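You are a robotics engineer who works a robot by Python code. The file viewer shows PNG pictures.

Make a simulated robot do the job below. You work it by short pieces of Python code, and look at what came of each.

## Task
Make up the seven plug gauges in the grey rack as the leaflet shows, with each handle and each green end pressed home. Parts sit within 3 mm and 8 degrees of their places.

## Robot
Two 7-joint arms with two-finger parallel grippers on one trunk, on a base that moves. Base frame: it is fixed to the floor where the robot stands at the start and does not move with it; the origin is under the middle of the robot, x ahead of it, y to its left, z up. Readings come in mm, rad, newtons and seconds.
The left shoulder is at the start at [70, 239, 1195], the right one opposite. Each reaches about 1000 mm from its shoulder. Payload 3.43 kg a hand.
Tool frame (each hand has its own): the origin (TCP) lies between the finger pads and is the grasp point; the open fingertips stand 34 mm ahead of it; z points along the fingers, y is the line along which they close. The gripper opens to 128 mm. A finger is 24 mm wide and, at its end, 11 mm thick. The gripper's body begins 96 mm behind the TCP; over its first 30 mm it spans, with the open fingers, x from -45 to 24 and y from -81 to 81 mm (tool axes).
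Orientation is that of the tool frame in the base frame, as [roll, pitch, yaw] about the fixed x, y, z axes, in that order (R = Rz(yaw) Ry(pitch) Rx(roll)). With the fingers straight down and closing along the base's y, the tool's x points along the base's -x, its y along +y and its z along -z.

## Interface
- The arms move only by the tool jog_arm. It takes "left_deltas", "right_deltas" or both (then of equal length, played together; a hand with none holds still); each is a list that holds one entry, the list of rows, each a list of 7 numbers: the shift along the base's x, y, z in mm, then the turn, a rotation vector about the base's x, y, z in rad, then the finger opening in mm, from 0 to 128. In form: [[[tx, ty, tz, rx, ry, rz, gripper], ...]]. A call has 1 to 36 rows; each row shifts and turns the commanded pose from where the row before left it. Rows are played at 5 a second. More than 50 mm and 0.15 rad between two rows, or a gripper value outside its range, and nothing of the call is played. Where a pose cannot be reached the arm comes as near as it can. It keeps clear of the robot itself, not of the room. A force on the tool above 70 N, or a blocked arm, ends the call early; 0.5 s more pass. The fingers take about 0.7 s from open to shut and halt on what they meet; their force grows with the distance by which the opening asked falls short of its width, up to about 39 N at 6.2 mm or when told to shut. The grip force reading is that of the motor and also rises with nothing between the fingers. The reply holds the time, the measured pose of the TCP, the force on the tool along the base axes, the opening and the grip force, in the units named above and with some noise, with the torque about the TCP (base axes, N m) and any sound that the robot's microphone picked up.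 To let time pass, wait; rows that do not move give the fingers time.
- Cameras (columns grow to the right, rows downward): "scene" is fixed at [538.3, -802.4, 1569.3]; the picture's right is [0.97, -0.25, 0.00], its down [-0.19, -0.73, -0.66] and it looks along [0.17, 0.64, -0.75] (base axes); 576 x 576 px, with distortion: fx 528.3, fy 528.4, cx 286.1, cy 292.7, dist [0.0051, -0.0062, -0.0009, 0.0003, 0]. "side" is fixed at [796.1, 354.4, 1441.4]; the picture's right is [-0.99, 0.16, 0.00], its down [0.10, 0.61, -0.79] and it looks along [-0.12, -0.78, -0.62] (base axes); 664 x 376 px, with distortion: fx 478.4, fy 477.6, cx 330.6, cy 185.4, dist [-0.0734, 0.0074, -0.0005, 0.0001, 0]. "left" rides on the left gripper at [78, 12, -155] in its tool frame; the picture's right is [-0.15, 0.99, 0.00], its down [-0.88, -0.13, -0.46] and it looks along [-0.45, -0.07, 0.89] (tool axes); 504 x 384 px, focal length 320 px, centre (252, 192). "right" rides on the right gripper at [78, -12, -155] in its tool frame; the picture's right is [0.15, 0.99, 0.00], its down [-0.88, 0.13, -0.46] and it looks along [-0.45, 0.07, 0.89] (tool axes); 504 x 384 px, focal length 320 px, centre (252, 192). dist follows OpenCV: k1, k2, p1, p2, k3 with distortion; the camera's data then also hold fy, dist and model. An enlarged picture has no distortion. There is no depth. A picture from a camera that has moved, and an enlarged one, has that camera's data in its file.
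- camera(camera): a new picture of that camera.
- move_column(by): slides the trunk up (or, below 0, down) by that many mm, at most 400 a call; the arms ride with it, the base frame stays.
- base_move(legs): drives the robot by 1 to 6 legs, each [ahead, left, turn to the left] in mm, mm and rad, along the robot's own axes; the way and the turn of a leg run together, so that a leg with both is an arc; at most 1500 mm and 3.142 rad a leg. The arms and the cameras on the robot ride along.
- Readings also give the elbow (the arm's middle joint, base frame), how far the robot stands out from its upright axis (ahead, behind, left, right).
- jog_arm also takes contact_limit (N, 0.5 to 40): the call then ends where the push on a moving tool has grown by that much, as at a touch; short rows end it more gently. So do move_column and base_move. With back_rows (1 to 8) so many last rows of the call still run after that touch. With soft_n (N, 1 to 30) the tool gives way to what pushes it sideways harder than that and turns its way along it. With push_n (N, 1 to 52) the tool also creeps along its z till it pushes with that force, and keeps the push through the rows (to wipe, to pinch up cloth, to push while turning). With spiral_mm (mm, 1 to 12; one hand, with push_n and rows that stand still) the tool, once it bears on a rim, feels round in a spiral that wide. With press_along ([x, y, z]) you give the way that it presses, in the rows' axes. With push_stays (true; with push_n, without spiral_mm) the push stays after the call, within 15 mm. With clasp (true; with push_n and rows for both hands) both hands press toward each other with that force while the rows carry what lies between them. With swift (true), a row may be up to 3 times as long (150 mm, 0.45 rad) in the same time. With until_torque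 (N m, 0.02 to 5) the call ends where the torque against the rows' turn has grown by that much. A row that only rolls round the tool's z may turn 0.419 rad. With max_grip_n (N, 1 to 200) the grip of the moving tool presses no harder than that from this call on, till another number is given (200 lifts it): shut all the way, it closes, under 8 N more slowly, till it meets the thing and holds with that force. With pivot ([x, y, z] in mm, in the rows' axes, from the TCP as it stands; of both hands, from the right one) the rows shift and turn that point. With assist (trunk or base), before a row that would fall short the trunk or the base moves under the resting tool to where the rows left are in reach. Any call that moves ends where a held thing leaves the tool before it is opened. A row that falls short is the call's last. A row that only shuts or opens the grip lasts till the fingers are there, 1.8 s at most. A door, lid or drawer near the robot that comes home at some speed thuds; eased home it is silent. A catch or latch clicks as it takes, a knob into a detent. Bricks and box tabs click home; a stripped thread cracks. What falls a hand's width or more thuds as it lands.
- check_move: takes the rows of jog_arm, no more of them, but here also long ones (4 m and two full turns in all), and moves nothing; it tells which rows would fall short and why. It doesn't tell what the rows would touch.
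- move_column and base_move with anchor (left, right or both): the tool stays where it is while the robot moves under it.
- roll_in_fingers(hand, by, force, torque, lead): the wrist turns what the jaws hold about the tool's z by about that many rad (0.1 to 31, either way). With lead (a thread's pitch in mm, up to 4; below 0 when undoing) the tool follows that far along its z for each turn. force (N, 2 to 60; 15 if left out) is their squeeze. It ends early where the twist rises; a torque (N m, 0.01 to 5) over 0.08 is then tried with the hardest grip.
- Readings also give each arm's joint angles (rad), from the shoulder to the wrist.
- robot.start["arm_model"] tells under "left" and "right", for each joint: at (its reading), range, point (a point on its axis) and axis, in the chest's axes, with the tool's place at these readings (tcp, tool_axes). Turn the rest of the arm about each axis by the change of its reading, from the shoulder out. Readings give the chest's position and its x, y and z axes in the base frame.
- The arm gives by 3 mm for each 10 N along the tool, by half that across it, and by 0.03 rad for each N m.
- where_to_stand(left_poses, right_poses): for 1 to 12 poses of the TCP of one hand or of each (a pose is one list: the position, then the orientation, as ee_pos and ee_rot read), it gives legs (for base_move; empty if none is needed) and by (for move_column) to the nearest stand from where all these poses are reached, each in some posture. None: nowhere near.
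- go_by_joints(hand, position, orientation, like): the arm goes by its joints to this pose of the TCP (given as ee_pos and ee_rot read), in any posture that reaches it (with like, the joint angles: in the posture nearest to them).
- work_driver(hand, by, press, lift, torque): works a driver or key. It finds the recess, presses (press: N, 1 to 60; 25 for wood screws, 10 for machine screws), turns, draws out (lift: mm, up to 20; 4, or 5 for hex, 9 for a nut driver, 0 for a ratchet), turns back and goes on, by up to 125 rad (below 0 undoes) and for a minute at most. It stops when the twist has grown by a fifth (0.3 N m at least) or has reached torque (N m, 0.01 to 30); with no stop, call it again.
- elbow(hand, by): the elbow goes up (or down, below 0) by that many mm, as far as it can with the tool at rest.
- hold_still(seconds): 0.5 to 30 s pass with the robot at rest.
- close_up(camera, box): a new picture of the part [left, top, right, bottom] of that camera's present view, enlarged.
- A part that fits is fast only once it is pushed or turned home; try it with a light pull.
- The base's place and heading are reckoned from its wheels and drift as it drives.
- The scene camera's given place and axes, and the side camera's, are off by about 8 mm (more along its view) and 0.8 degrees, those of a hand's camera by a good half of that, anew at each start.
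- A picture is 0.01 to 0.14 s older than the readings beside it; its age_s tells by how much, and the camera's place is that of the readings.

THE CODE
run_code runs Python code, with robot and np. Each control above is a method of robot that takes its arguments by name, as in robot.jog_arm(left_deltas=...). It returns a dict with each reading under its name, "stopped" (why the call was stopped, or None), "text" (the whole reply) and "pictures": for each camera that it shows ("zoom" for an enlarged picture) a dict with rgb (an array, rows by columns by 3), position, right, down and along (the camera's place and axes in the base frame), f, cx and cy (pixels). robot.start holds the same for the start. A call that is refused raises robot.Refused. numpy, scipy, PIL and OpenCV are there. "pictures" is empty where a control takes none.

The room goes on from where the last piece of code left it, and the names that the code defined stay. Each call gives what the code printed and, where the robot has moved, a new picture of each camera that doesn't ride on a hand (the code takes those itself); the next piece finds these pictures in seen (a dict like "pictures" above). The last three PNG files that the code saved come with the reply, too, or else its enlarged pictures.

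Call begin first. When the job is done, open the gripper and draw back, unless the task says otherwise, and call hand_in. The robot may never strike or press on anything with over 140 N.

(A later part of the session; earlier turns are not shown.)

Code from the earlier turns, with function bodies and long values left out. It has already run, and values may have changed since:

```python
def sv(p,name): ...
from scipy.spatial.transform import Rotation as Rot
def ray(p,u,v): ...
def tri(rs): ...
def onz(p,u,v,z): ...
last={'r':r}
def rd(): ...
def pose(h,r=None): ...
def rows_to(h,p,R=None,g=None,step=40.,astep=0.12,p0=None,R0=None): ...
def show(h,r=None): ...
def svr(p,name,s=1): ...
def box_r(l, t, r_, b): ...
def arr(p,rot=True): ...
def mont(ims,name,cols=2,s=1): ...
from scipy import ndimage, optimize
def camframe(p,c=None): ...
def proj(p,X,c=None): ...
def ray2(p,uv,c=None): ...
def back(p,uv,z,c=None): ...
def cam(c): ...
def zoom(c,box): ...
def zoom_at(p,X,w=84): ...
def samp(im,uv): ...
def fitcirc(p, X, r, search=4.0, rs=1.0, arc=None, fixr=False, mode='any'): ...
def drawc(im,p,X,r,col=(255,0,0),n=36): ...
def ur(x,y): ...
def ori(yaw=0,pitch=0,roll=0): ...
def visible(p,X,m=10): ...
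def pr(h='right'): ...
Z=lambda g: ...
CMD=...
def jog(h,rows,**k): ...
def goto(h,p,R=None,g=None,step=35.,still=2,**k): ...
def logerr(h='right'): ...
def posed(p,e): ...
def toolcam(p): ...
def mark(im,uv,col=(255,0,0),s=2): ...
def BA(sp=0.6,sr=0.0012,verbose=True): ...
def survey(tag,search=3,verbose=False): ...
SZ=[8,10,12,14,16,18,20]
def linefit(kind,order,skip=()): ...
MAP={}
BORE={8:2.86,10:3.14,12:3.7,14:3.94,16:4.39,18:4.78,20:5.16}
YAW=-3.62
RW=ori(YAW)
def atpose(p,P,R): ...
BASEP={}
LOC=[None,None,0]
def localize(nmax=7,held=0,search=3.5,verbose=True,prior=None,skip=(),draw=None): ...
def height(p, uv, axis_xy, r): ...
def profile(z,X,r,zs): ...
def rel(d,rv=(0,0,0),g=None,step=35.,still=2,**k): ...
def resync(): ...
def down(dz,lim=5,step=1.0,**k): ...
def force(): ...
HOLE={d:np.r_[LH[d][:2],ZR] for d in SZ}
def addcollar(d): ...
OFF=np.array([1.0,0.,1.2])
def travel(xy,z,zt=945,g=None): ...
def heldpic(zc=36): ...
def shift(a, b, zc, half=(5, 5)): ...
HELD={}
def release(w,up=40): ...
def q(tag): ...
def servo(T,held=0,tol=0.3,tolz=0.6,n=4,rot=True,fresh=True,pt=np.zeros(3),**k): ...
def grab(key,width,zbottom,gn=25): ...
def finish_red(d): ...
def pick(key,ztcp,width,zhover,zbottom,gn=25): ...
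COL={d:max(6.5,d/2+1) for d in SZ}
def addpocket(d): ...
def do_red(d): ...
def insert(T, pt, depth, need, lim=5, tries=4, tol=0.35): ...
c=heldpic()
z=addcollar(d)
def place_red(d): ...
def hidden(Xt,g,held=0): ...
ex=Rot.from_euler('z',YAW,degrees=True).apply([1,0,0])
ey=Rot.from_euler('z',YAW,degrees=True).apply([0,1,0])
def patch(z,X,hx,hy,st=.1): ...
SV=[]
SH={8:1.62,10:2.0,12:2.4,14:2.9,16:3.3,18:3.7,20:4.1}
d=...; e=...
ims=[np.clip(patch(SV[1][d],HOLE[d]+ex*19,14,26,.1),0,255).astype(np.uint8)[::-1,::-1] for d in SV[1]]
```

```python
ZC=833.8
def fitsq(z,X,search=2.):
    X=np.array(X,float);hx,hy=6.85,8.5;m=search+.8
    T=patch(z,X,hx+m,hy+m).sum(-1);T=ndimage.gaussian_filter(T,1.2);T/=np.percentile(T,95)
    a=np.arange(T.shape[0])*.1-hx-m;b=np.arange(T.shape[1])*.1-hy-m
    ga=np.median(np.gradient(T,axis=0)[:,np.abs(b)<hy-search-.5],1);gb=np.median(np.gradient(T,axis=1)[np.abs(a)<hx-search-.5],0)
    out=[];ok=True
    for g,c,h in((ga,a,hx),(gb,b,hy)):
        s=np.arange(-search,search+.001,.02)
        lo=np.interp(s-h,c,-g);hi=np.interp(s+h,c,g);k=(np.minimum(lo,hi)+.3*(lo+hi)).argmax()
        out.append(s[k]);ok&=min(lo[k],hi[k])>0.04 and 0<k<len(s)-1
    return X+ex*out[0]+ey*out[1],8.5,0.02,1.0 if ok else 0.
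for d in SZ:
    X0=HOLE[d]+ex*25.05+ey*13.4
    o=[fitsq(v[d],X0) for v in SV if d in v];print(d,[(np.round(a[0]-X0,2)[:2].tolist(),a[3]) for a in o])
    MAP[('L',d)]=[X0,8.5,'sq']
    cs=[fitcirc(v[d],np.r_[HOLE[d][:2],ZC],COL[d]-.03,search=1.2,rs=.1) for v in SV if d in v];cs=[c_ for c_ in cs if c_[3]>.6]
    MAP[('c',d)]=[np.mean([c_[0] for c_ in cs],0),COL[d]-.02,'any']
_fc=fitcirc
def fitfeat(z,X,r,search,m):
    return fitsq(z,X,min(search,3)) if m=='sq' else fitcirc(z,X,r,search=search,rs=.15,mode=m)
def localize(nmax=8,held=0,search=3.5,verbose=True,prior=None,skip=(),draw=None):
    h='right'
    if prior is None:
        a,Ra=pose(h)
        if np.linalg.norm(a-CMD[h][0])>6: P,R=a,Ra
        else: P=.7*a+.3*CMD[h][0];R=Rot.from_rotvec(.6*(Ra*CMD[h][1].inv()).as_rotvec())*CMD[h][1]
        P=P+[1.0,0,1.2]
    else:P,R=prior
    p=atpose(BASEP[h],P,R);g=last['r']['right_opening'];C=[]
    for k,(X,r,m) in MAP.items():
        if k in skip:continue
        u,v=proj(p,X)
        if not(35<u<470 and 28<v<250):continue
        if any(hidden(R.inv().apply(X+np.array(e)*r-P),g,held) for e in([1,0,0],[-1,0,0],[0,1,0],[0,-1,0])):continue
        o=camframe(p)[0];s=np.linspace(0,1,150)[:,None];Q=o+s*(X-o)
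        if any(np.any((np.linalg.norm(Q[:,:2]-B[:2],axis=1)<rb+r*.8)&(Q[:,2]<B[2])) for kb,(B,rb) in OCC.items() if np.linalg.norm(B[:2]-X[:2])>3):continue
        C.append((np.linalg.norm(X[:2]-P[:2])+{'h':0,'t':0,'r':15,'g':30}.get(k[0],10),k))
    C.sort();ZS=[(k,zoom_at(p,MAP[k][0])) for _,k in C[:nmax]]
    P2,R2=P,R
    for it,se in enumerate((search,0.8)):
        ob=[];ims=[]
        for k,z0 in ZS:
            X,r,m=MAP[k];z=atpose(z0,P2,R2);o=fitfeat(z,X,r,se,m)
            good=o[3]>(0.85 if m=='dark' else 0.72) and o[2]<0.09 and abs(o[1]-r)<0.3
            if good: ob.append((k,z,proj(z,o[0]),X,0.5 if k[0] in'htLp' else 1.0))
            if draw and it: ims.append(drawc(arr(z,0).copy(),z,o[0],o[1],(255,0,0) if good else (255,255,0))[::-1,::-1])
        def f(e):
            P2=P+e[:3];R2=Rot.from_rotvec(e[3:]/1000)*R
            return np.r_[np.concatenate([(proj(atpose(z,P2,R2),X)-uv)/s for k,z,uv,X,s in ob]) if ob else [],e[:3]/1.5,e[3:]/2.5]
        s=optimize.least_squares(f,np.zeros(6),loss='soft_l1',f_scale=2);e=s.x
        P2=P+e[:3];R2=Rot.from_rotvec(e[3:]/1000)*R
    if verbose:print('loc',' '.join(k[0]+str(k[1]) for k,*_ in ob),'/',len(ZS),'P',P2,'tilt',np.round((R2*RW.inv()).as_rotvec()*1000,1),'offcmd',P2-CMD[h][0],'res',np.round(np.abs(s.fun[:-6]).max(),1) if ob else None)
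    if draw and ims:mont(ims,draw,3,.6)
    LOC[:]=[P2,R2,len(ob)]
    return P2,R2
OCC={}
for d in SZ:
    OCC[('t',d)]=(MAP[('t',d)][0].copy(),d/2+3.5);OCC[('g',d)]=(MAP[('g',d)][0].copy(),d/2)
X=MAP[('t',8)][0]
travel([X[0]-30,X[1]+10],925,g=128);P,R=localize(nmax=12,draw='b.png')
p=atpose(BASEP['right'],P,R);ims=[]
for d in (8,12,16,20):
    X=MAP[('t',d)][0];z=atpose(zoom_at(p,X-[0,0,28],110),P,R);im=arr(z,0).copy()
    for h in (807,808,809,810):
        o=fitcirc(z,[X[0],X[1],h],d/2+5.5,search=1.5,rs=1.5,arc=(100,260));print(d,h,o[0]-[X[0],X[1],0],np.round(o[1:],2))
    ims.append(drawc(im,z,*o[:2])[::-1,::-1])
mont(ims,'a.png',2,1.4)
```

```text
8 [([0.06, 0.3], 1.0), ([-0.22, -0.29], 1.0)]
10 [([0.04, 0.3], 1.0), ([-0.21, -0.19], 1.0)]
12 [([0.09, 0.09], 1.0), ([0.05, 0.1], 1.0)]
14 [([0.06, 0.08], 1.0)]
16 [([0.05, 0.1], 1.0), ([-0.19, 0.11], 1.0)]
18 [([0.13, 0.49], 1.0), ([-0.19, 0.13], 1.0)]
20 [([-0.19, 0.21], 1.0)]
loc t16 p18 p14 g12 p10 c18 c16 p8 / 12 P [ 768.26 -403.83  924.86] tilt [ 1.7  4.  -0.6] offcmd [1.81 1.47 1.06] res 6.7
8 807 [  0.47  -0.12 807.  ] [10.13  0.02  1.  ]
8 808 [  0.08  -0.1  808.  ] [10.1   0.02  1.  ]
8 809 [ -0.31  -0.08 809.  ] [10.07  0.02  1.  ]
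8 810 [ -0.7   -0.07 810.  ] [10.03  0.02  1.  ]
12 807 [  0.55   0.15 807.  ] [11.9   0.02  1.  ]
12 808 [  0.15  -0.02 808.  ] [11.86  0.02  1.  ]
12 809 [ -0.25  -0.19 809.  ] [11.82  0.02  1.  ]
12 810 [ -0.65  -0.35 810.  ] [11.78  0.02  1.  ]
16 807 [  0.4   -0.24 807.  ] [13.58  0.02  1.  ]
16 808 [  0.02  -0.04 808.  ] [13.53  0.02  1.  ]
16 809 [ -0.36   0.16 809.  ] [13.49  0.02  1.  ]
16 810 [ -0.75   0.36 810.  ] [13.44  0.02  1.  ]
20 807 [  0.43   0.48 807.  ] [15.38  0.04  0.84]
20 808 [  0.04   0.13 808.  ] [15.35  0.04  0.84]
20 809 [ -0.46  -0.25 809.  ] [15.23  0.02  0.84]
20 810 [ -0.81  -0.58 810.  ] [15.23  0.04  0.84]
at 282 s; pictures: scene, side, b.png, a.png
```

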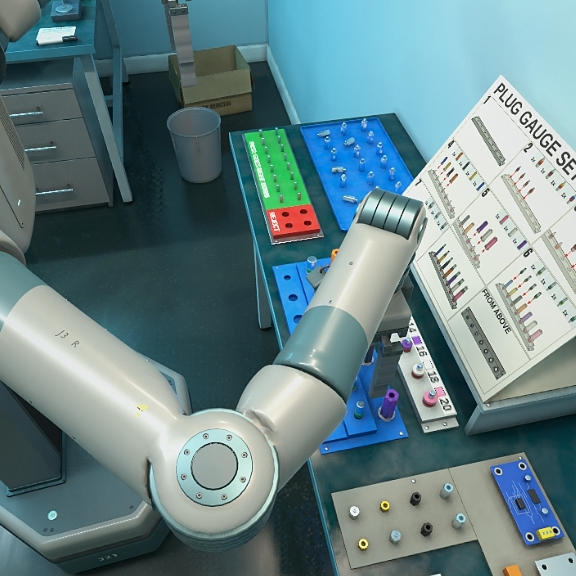

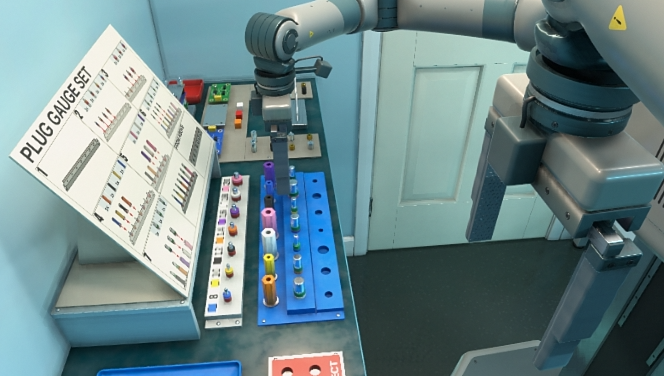

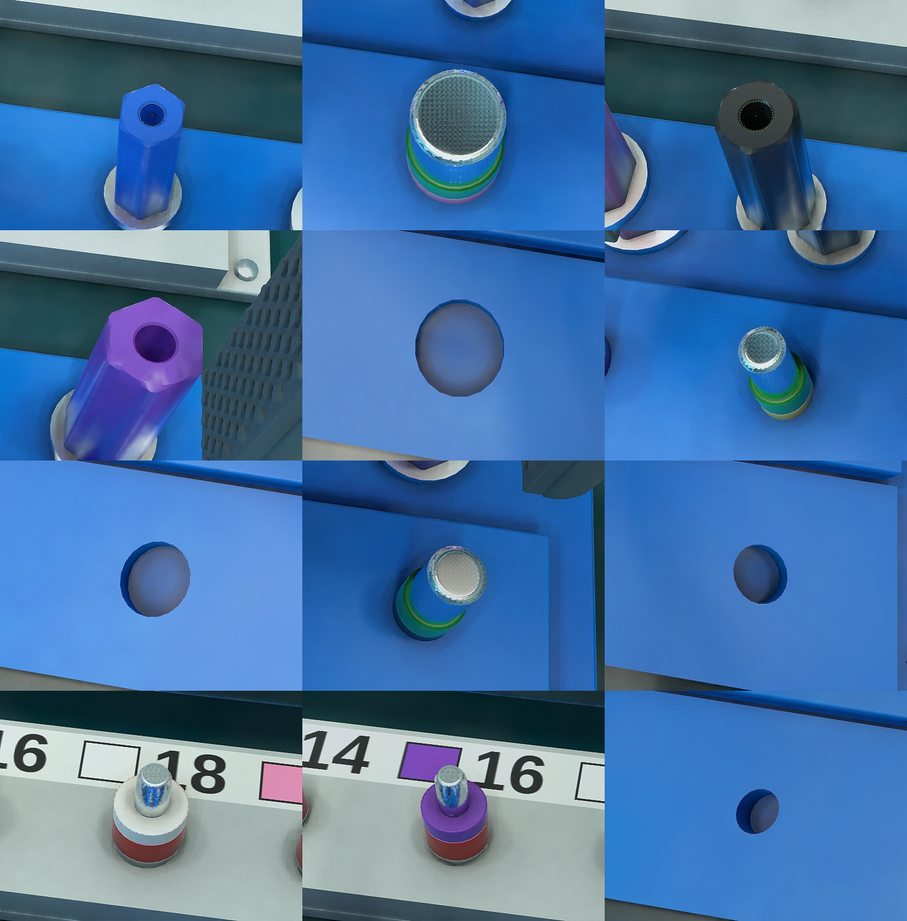

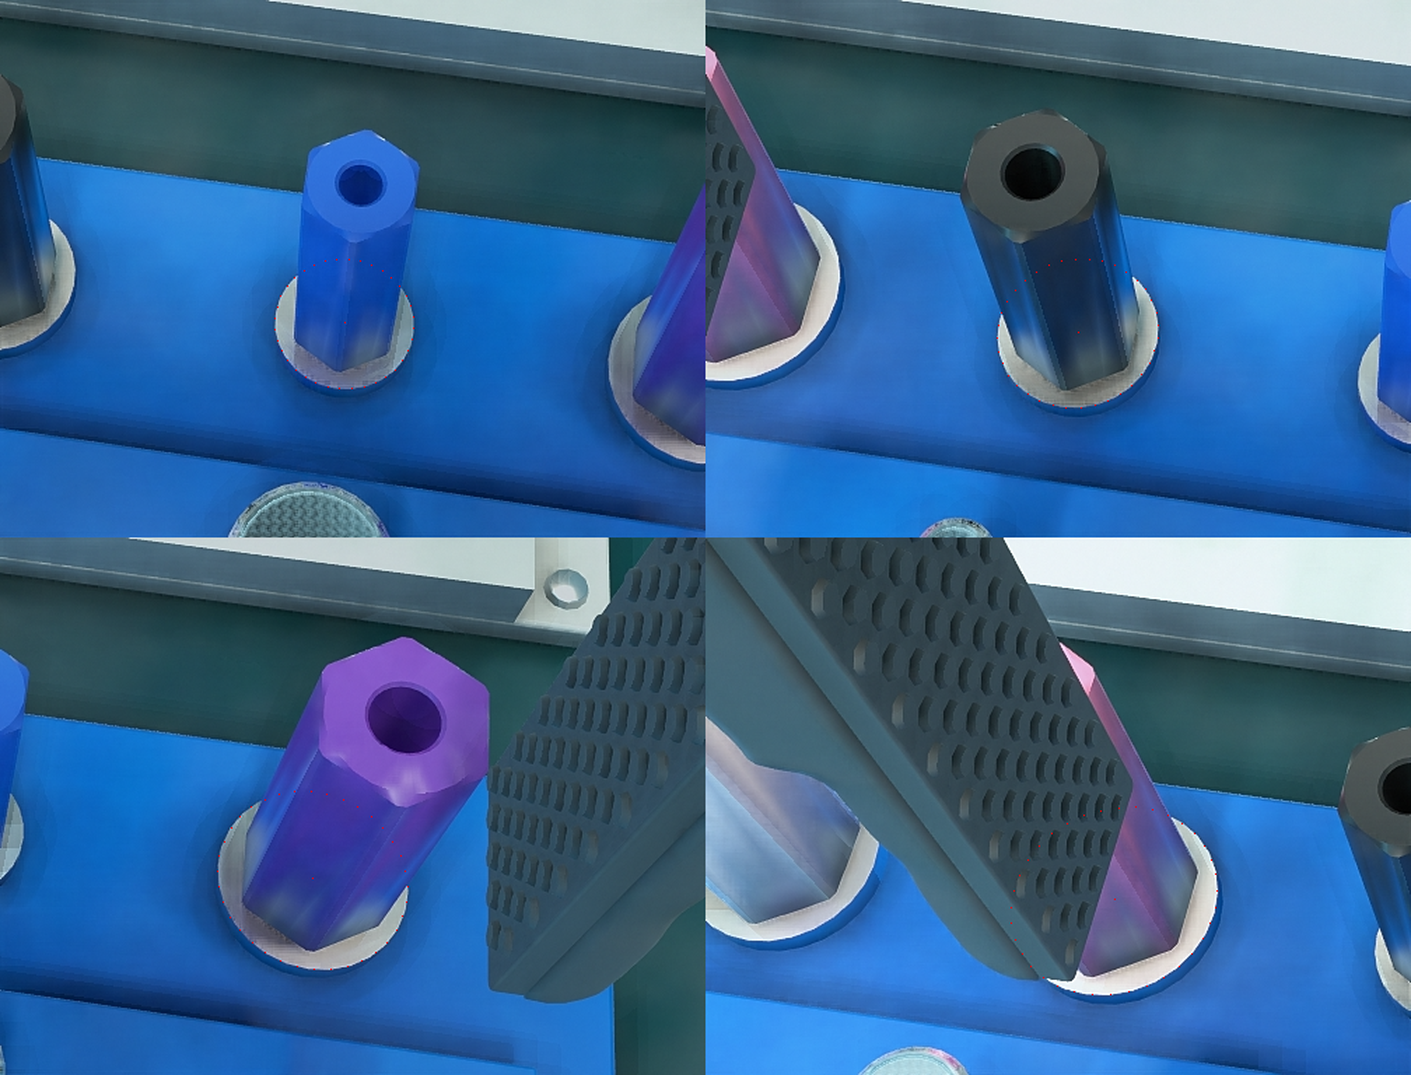

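```python
MAP.pop(('c',18));C18=np.r_[HOLE[18][:2]+[.55,-.15],ZC]
CPOS={d:(MAP[('c',d)][0].copy() if d!=18 else C18) for d in SZ}
AF={d:13+.75*(d-8) for d in SZ};FL={d:10.1+.435*(d-8) for d in SZ};ZB=805.2
HL={d:855.6+(d-8)-ZB for d in SZ}
def travel(xy,z,zt=None,g=None):
    zt=zt or ZT
    c=CMD['right'][0]
    if c[2]<zt-3: goto('right',[c[0],c[1],zt],still=0)
    goto('right',np.r_[np.array(xy[:2])-OFF[:2],max(zt,z)],g=g,still=1)
    goto('right',np.r_[np.array(xy[:2])-OFF[:2],z-OFF[2]],step=20,still=3)
ZT=985
def measure_handle(d):
    # top bore and flange of the held handle in the tool frame (tool z points down)
    pt=HELD['pt'];out=[];ims=[]
    for zc,r_,arc,m in((pt[2]-HL[d],BORE[d],None,'dark'),(pt[2]-3.0,FL[d],(-55,55),'any')):
        z=heldpic(zc);o=fitcirc(z,[pt[0],pt[1],zc],r_,search=1.2,rs=.2,arc=arc,mode=m,fixr=arc is not None)
        out.append(o);ims.append(drawc(arr(z,0).copy(),z,*o[:2])[::-1,::-1])
    print('held top',out[0][0],np.round(out[0][1:],2),'flange',out[1][0],np.round(out[1][1:],2))
    return out,ims
def pick_handle(d):
    top=MAP[('t',d)][0][2]
    pick(('t',d),top+6,AF[d],top+46,ZB,gn=200);OCC.pop(('t',d))
d=8
pick_handle(d)
travel(CPOS[d],847+25+HELD['pt'][2]);localize(held=1)
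o,ims=measure_handle(d);mont(ims,'a.png',2,1.4)
```

```text
loc t12 t16 g10 t20 L18 / 8 P [ 798.73 -413.36  902.08] tilt [ 1.1  3.7 -1.6] offcmd [2.29 1.95 1.63] res 0.8
right pos [ 795.5 -416.2  858.9] rot [3.14, -0.006, 3.085] F [-0.6 -0.9  0.3] M [ 0.   -0.03 -0.01] open 25.4 gf 0.1
servo 2 err [ 0.33 -0.31  0.42] tilt [ 0.2  4.7 -2.4] nf 5
right pos [ 796.9 -416.3  860.9] rot [3.138, -0.008, 3.085] F [0.4 0.1 0.6] M [0.   0.03 0.02] open 13.3 gf 38.9
loc t16 t20 p8 / 8 P [ 797.97 -415.94  861.5 ] tilt [6.1 6.5 0.7] offcmd [1.69 0.71 0.67] res 0.2
in hand [ 0.17  0.28 56.3 ]
loc L10 c10 t14 L12 L14 / 8 P [ 883.31 -156.82  927.81] tilt [0.4 0.3 0.3] offcmd [1.04 2.97 0.71] res 1.3
held top [ 0.36 -0.06  5.9 ] [2.76 0.01 0.94] flange [ 0.06 -0.06 53.3 ] [10.1   0.02  1.  ]
at 300 s; pictures: scene, side, a.png
```

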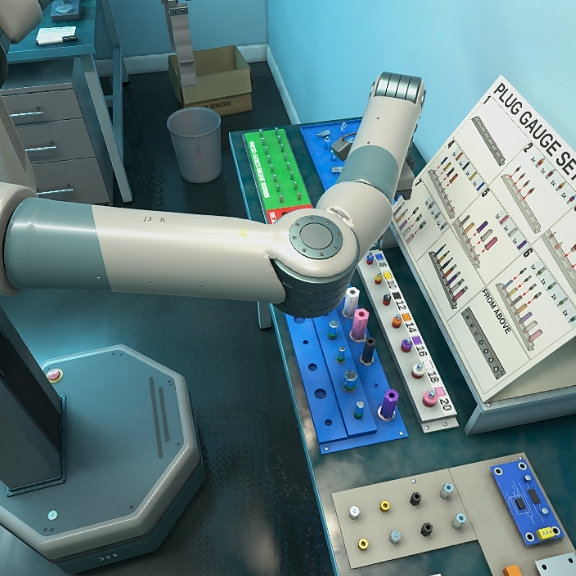

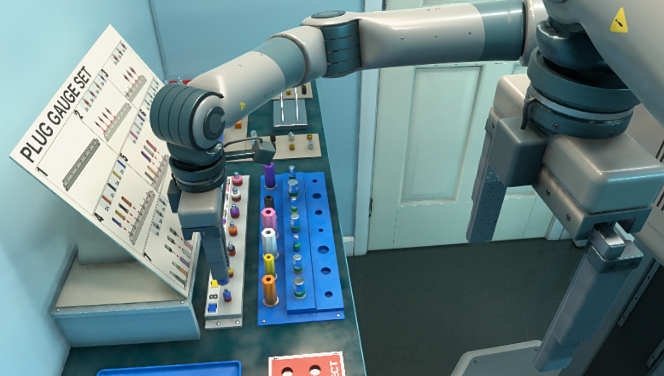

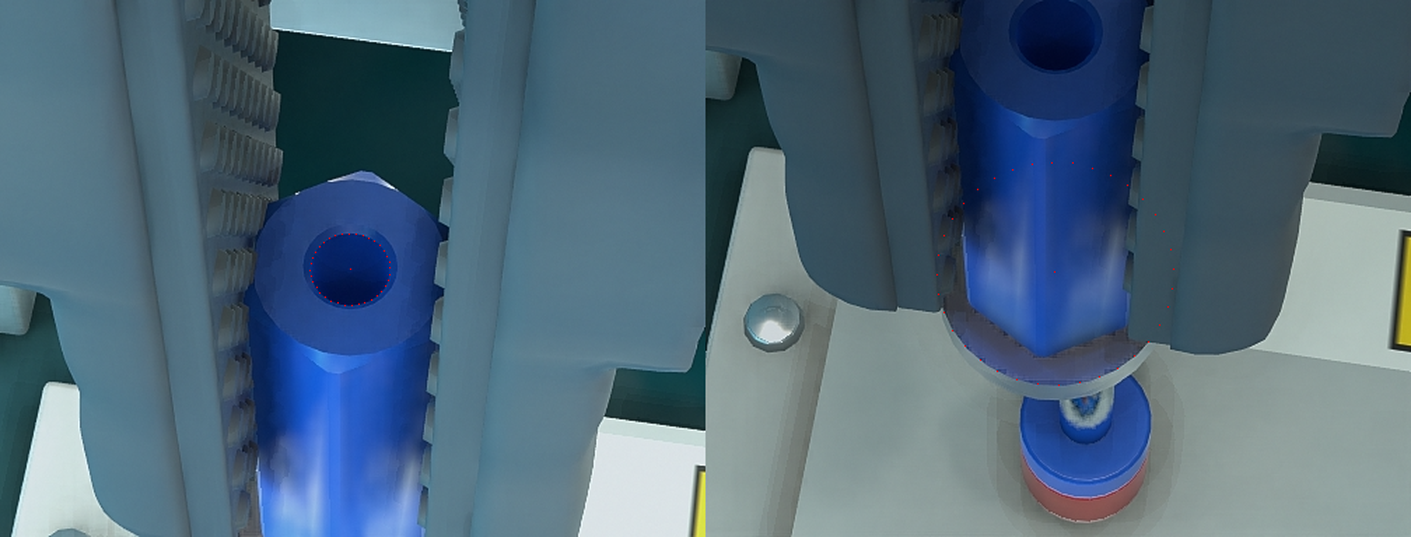

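```python
pt=np.array([0.04,-0.06,56.3]);T=np.r_[CPOS[8][:2],846.9]
P,R,_=LOC
rel(T+[0,0,4.5]-P-R.apply(pt),step=10)
SK=[('c',8),('L',8)]
servo(T+[0,0,1.5],held=1,pt=pt,tol=.4,tolz=1.0,rot=False,n=7,skip=SK)
r=down(17,5)
def where(pt,T,skip=()):
    P,R=localize(held=1,verbose=False,skip=skip);e=P+R.apply(pt)-T;print('at',e,'nf',LOC[2],'tilt',np.round((R*RW.inv()).as_rotvec()*1000,1));return e
where(pt,CPOS[8],SK);print(force())
a=heldpic(45);b=zoom('side',[172,250,283,313]);mont([arr(a),arr(b,0)],'a.png',2,1.3)
```

```text
servo 3 err [-0.05  0.29 -0.2 ] tilt [0.6 1.1 0.5] nf 5
STOPPED stopped in row 17 (right hand): the force on the tool changed by as much as was asked; the commanded pose now lies on the row's line, as far along as the tool got
right pos [ 881.6 -160.3  890.7] rot [-3.138, -0.005, 3.085] F [-0.9 -0.7  1.4] M [-0.06  0.1   0.04] open 13.3 gf 38.8
['heard: snap']
at [-0.27 -0.07  2.17] nf 4 tilt [-0.8  4.   0.5]
[-2.63 -0.62  0.39]
at 307 s; pictures: scene, side, a.png
```

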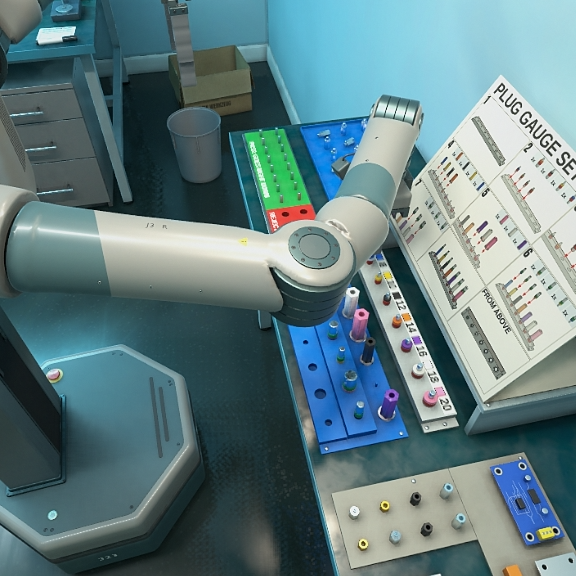

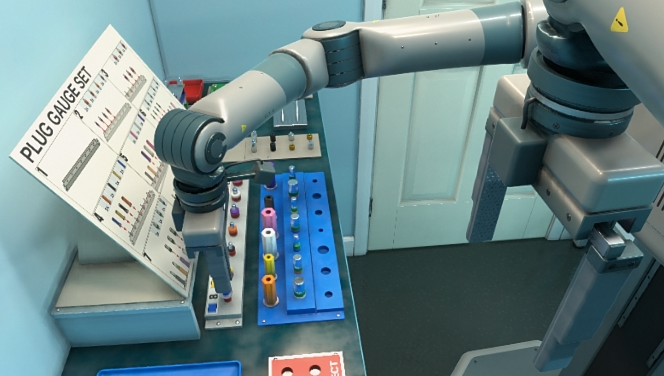

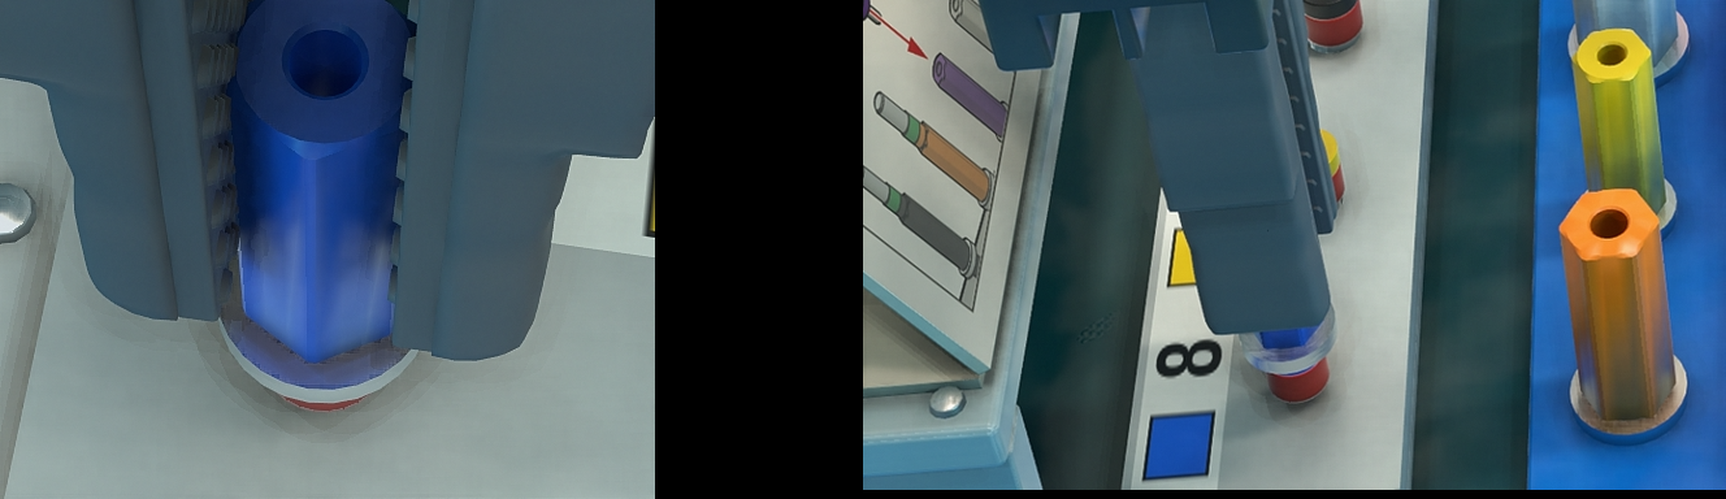

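```python
def snd(r): return [l for l in r['text'].split('\n') if 'heard' in l]
for i in range(8):
    r=jog('right',[[0,0,-.6,0,0,0,0]]*2+[Z(0)]*4)
    f=np.array(r['right_mean force']);print(i,'F',f,'M',r['right_moment'],snd(r),end=' ');e=where(pt,CPOS[8],SK)
    if f[2]>24 or r['stopped']:break
o,ims=measure_handle(8)
b=zoom('side',[172,250,283,313]);mont(ims+[arr(b,0)],'a.png',3,1)
```

```text
0 F [-0.78 -0.03  2.69] M [-0.02, 0.02, 0.04] [] at [-0.25 -0.06  2.35] nf 4 tilt [-1.   5.3  0.1]
1 F [-1.05 -1.4   6.62] M [-0.08, 0.08, -0.02] [] at [-0.24  0.06  2.29] nf 4 tilt [-3.2  5.4 -0.9]
2 F [-1.24 -1.18  8.57] M [-0.11, 0.13, -0.03] [] at [-0.2   0.08  2.29] nf 4 tilt [-3.2  5.4 -1.3]
3 F [-3.07 -1.46 10.45] M [-0.06, 0.25, -0.01] [] at [0.01 0.05 2.2 ] nf 4 tilt [-2.6  7.2 -1.7]
4 F [-2.06 -2.03 12.01] M [-0.12, 0.19, -0.01] [] at [-0.16  0.15  2.32] nf 4 tilt [-3.7  6.8 -1.2]
5 F [-2.27 -2.39 15.98] M [-0.17, 0.22, -0.02] [] at [-0.21  0.2   2.25] nf 4 tilt [-4.2  7.2 -1. ]
6 F [-2.67 -2.37 17.74] M [-0.16, 0.22, -0.02] [] at [-0.21  0.23  2.24] nf 4 tilt [-4.5  7.2 -0.8]
7 F [-2.67 -2.49 19.66] M [-0.18, 0.2, 0.0] [] at [-0.21  0.25  2.11] nf 4 tilt [-5.5  7.8 -0.7]
held top [ 0.37 -0.05  5.9 ] [2.78 0.02 0.66] flange [ 0.07 -0.07 53.3 ] [10.1   0.02  1.  ]
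at 318 s; pictures: scene, side, a.png
```

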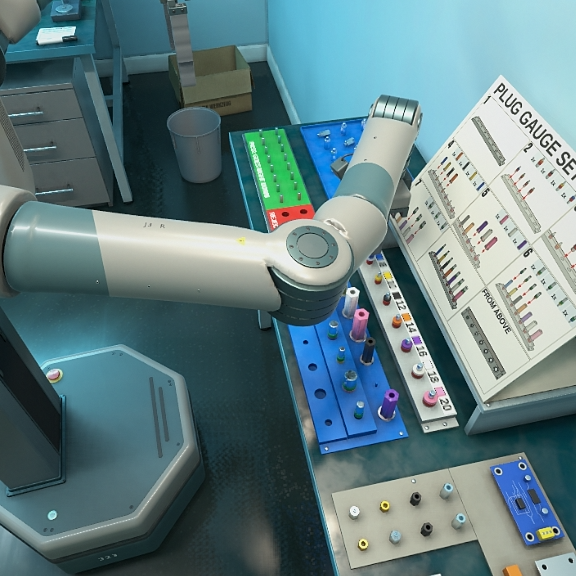

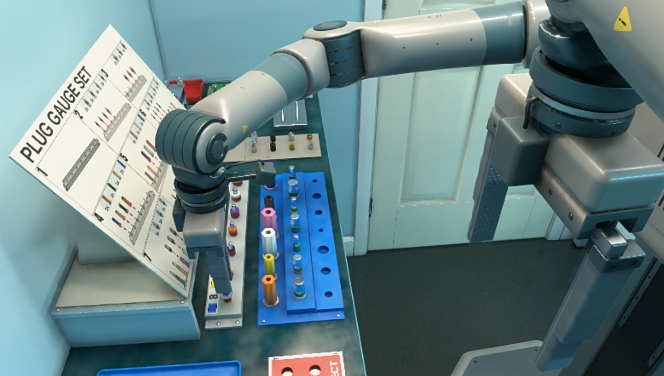

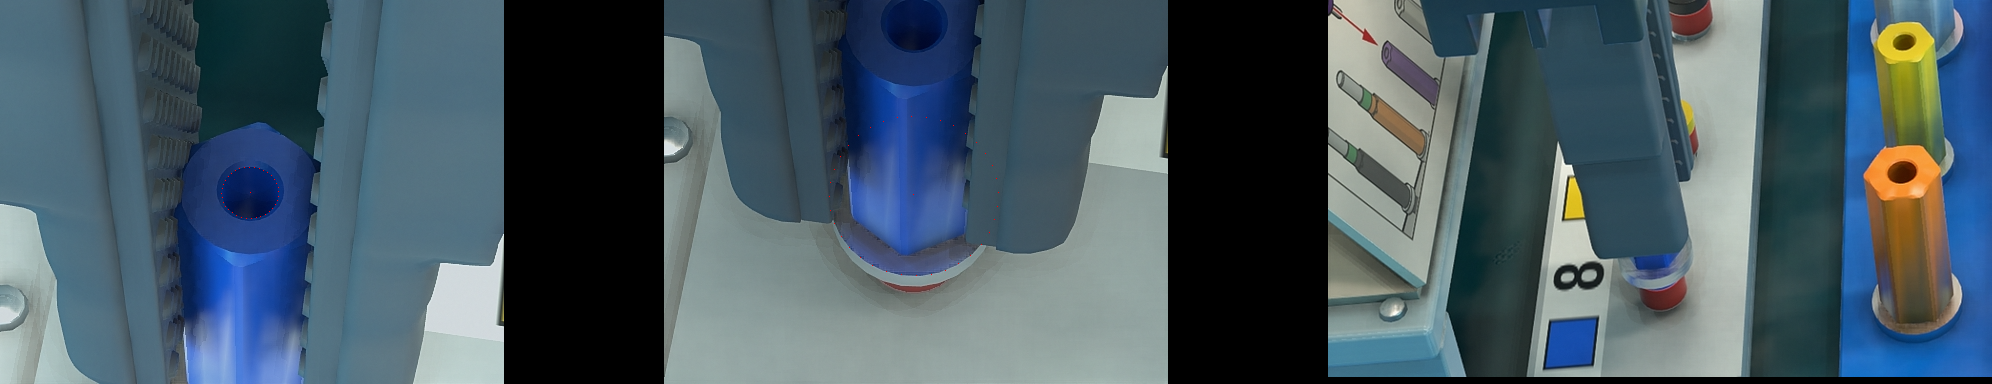

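```python
for i in range(8):
    r=jog('right',[[0,0,-.9,0,0,0,0]]*2+[Z(0)]*4)
    f=np.array(r['right_mean force']);print(i,'F',f,'M',r['right_moment'],snd(r),end=' ');e=where(pt,CPOS[8],SK)
    if f[2]>38 or r['stopped']:break
o,ims=measure_handle(8)
b=zoom('side',[172,250,283,313]);mont(ims+[arr(b,0)],'a.png',3,1)
```

```text
0 F [-3.   -3.08 21.61] M [-0.22, 0.25, 0.04] [] at [-0.21  0.29  2.05] nf 4 tilt [-6.3  8.1 -0.4]
1 F [-3.07 -3.46 25.65] M [-0.24, 0.25, 0.0] [] at [-0.21  0.34  2.06] nf 4 tilt [-6.6  8.2 -0.3]
2 F [-3.39 -3.83 29.54] M [-0.22, 0.33, -0.03] [] at [-0.2   0.42  2.15] nf 4 tilt [-6.2  7.9 -0.4]
3 F [-3.35 -3.26 32.93] M [-0.21, 0.25, 0.02] [] at [-0.07  0.31  1.8 ] nf 4 tilt [-5.2  5.  -0. ]
4 F [-2.41 -2.75 34.29] M [-0.18, 0.22, 0.01] [] at [0.82 0.2  0.69] nf 4 tilt [-4.6  4.1  0.5]
5 F [-1.32 -3.19 34.78] M [-0.2, 0.04, 0.02] [] at [ 1.48  0.2  -0.54] nf 4 tilt [-5.4 -0.3 -0. ]
6 F [-0.67 -3.08 35.04] M [-0.26, 0.11, -0.02] [] at [ 1.69  0.18 -1.16] nf 4 tilt [-4.3 -0.1 -0.1]
7 F [-0.3  -3.28 35.17] M [-0.23, 0.03, 0.01] [] at [ 2.12  0.13 -3.04] nf 5 tilt [-4.7 -0.6  0. ]
held top [1.12 0.08 5.9 ] [2.98 0.11 0.51] flange [ 1.45 -0.04 53.3 ] [10.1   0.02  1.  ]
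at 328 s; pictures: scene, side, a.png
```

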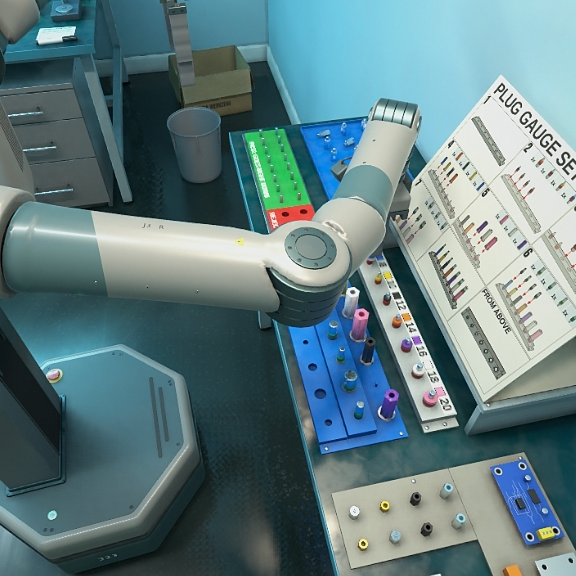

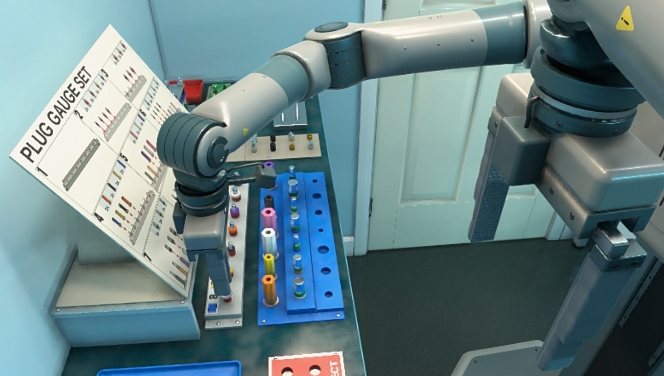

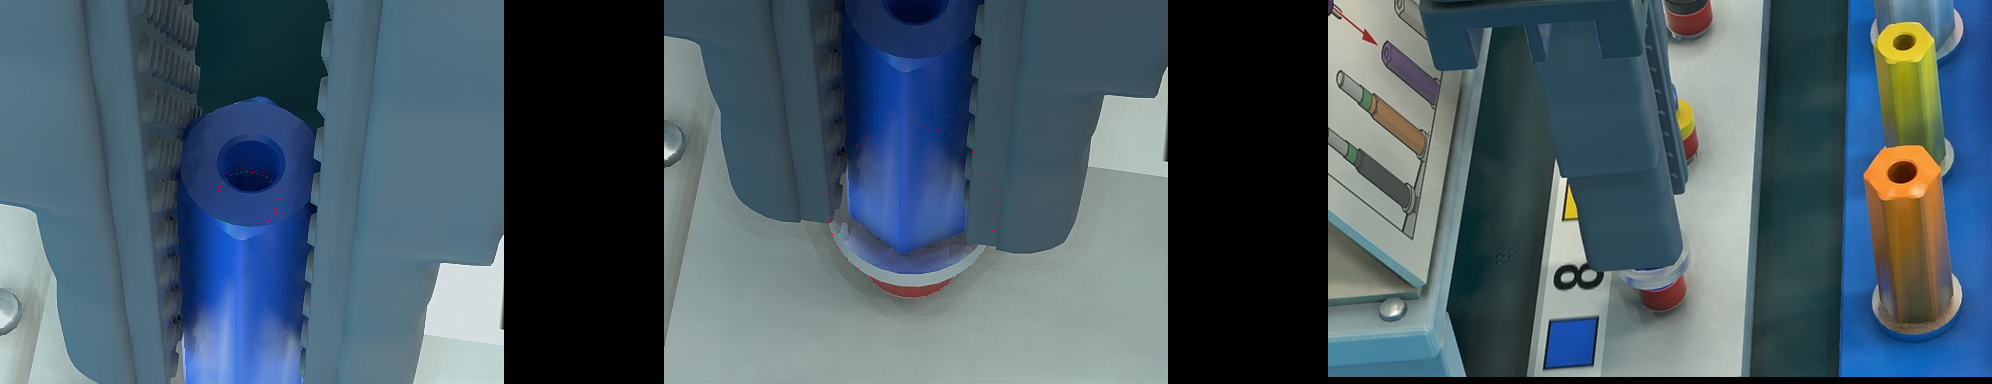

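```python
def unload(g=0):
    for i in range(8):
        f=force()
        if f[2]<2.0: break
        dz=min(8,f[2]*.33);jog('right',[[0,0,dz/4,0,0,0,g]]*4+[Z(g)]*2)
    print('unloaded',f);return f
unload()
e0=where(pt,CPOS[8],SK);a0=heldpic(45);b0=zoom('side',[172,250,283,313])
rel([0,0,4],step=1,still=3);print(force())
e1=where(pt,CPOS[8],SK);a1=heldpic(45);b1=zoom('side',[172,250,283,313])
mont([arr(a0),arr(b0,0),arr(a1),arr(b1,0)],'a.png',2,1.2)
```

```text
unloaded [ 2.46 -0.7   0.87]
at [ 1.53 -0.04 -2.24] nf 4 tilt [-2.3  1.2 -0.2]
[ 2.78 -1.07 -1.95]
at [ 1.53 -0.01 -0.32] nf 4 tilt [-3.7 -0.5  0.1]
at 338 s; pictures: scene, side, a.png
```

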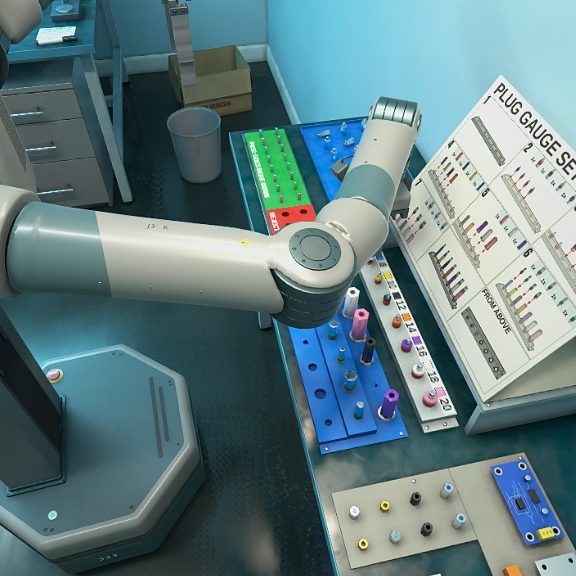

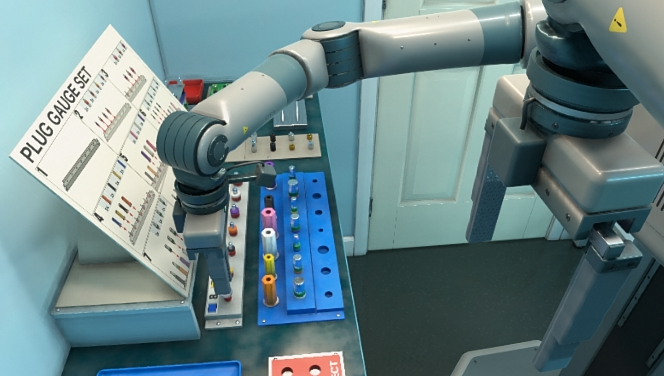

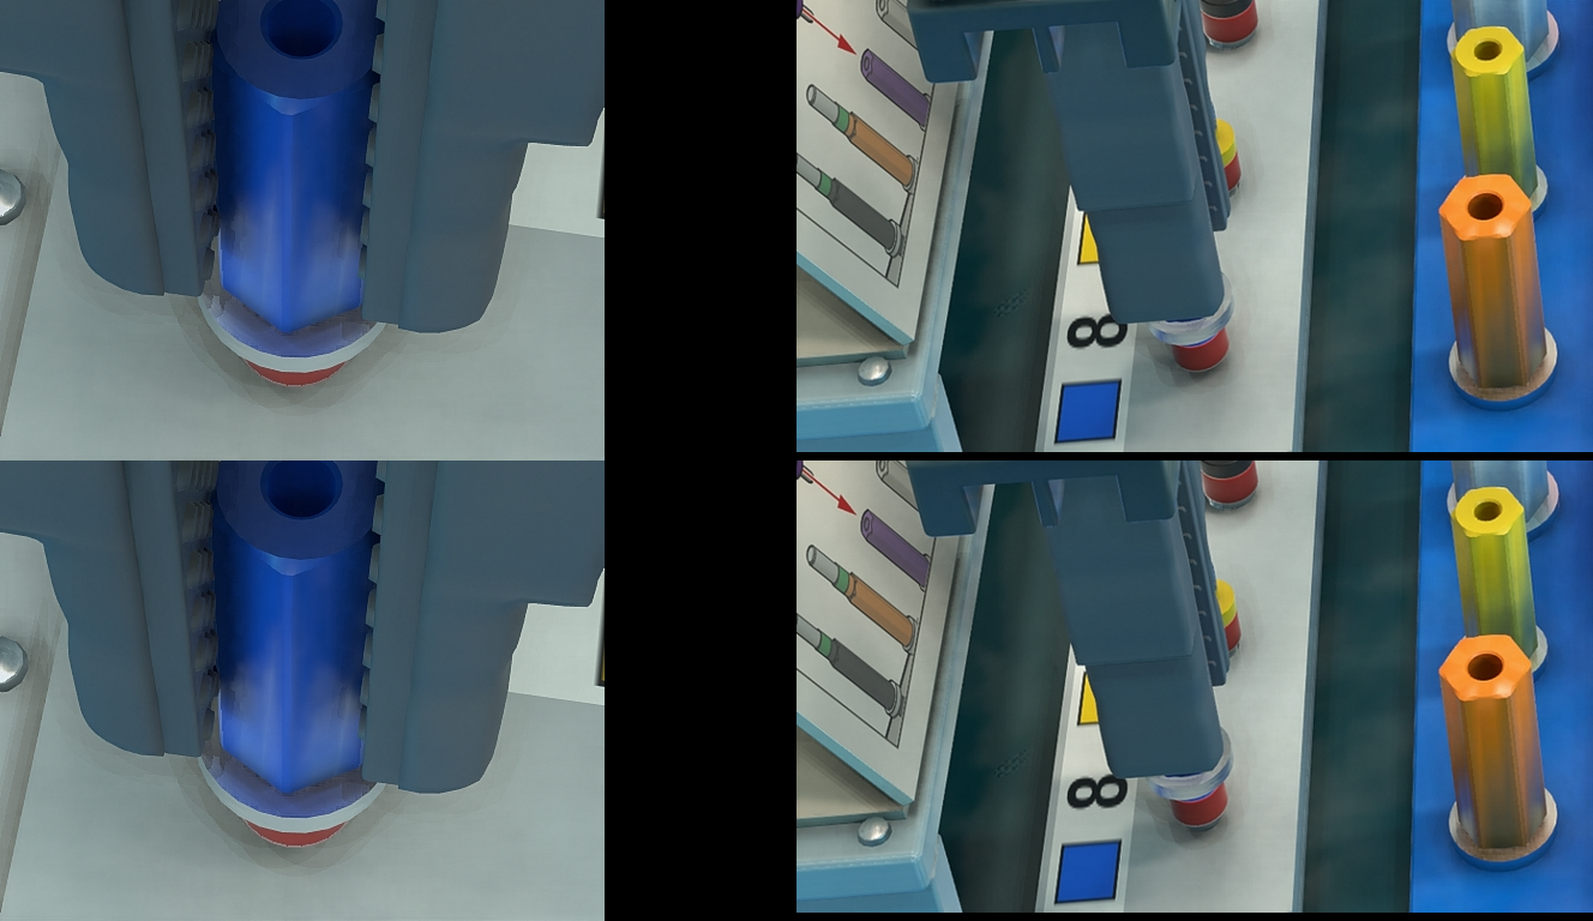

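```python
r=down(6,4,step=.75)
release(AF[8],up=45)
MAP.pop(('c',8));OCC[('H',8)]=(np.r_[CPOS[8][:2],887.],9.)
P,R=localize()
def look_handle(d,gap=2.0):
    P,R,_=LOC;p=atpose(BASEP['right'],P,R);ims=[];out=[]
    for h,r_,arc,m in((ZC+gap+HL[d],BORE[d],None,'dark'),(ZC+gap+3,FL[d],(120,240),'any')):
        X=np.r_[HOLE[d][:2],h];z=atpose(zoom_at(p,X),P,R);o=fitcirc(z,X,r_,search=3,rs=.2,arc=arc,mode=m,fixr=arc is not None)
        print(d,o[0]-X,np.round(o[1:],2));ims.append(drawc(arr(z,0).copy(),z,*o[:2])[::-1,::-1]);out.append((o,z))
    return out,ims
out,ims=look_handle(8);mont(ims,'a.png',2,1.3)
```

```text
STOPPED stopped in row 8 (right hand): the force on the tool changed by as much as was asked; the commanded pose now lies on the row's line, as far along as the tool got
right pos [ 884.1 -159.4  885.4] rot [-3.136, 0.007, 3.084] F [ 1.7  0.2 -0.1] M [-0.03 -0.22 -0.01] open 13.3 gf 39.2
loc c10 t14 L12 L14 c14 / 7 P [ 883.75 -159.51  932.94] tilt [-2.5  3.8 -0.3] offcmd [-0.35 -0.11  2.54] res 0.5
8 [-0.45  0.12  0.  ] [2.78 0.01 0.84]
8 [-1.49  0.16  0.  ] [10.1   0.03  1.  ]
at 344 s; pictures: scene, side, a.png
```

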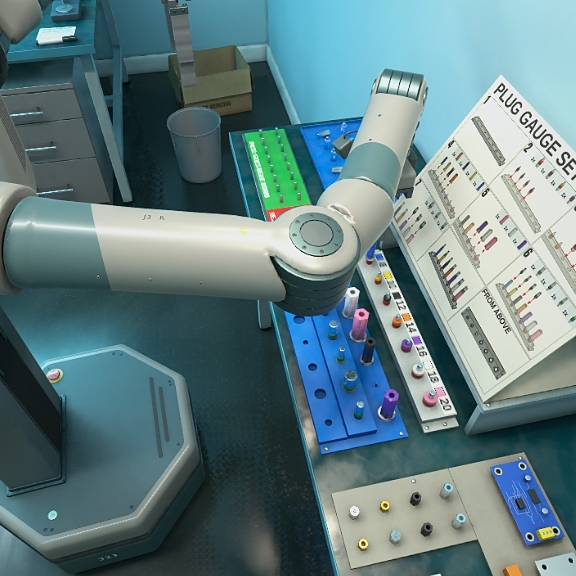

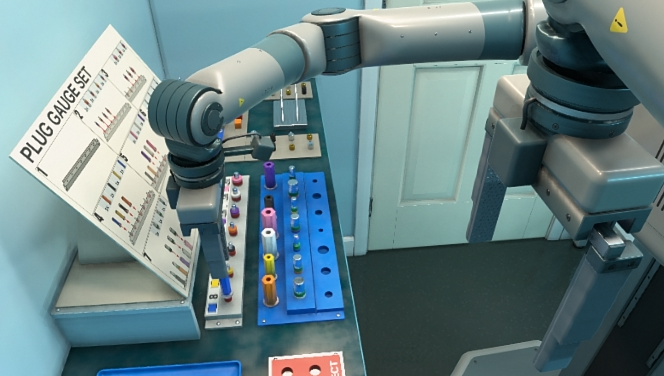

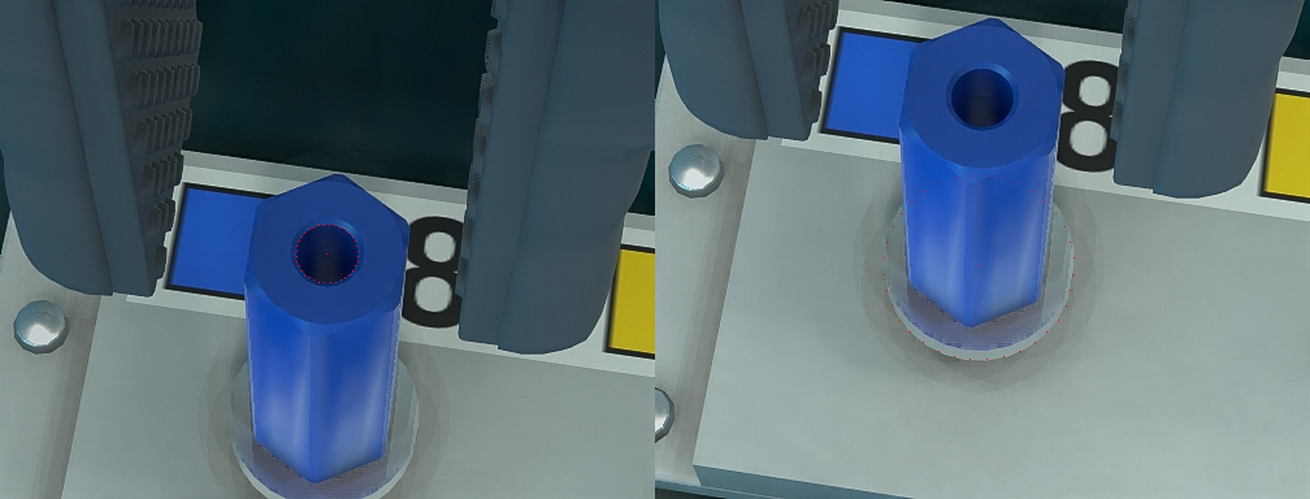

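```python
travel([780,-430],1010,zt=1010)
b=zoom('side',[172,250,283,313]);sv(b,'a.png')
def obs_pose(campos,target,pitch=82):
    d=np.array(target,float)-campos;yaw=np.degrees(np.arctan2(d[1],d[0]))
    R=ori(yaw,pitch);return np.array(campos,float)-R.apply([78,12,-155]),R
tp,Ro=obs_pose([590,-40,856],[883,-160,835]);print(tp,Ro.as_euler('xyz'))
r1=rows_to('left',[640,20,1060],Ro,p0=CMD['left'][0],R0=CMD['left'][1])
r2=rows_to('left',tp,Ro,p0=np.array([640,20,1060.]),R0=Ro)
print(robot.check_move(left_deltas=[r1+r2])['text'])
```

```text
[ 737.54 -113.39  911.67] [3.14 1.43 2.75]
left hand would fall short: row 5, 6, 7, 8, 9, 10, 11, 12, 13 (row 5: joint 4 at its end (1 is at the shoulder); short by 10.0 mm and 0.105 rad; another posture of the arm reaches the last pose; with assist the robot looks for a place from which the rows are in reach)
at 350 s; pictures: scene, side, a.png
```

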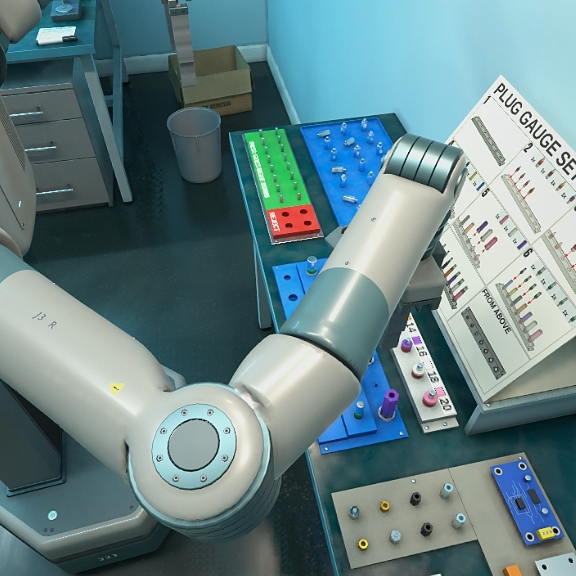

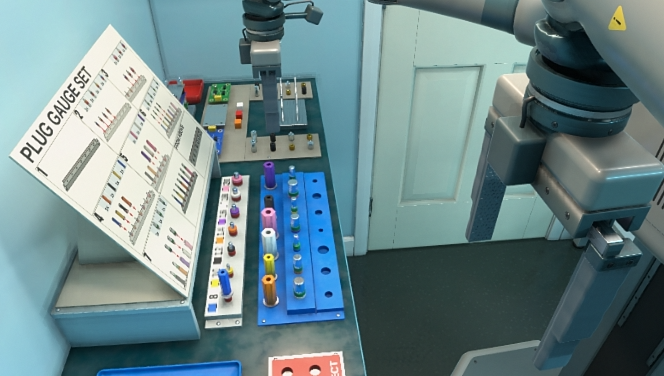

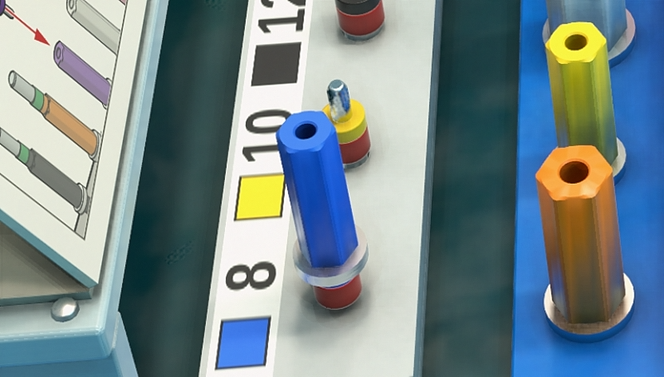

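```python
def path(h,wps):
    p,R=CMD[h];rows=[]
    for q,Q in wps:
        rows+=rows_to(h,q,Q,p0=np.array(p,float),R0=R,step=35);p,R=q,Q
    return rows
tp,Ro=obs_pose([610,-35,858],[883,-160,835],80);print(tp)
for wps in ([([780,-20,1100],ori(-10,30)),([790,-90,1000],Ro),(tp,Ro)],[([780,40,1050],ori(0,0)),([780,-60,980],ori(-15,50)),(tp,Ro)]):
    rows=path('left',wps);print(len(rows),robot.check_move(left_deltas=[rows])['text'])
```

```text
[ 756.11 -115.1   907.9 ]
18 every row is in reach
20 every row is in reach
at 350 s; pictures: scene, side
```

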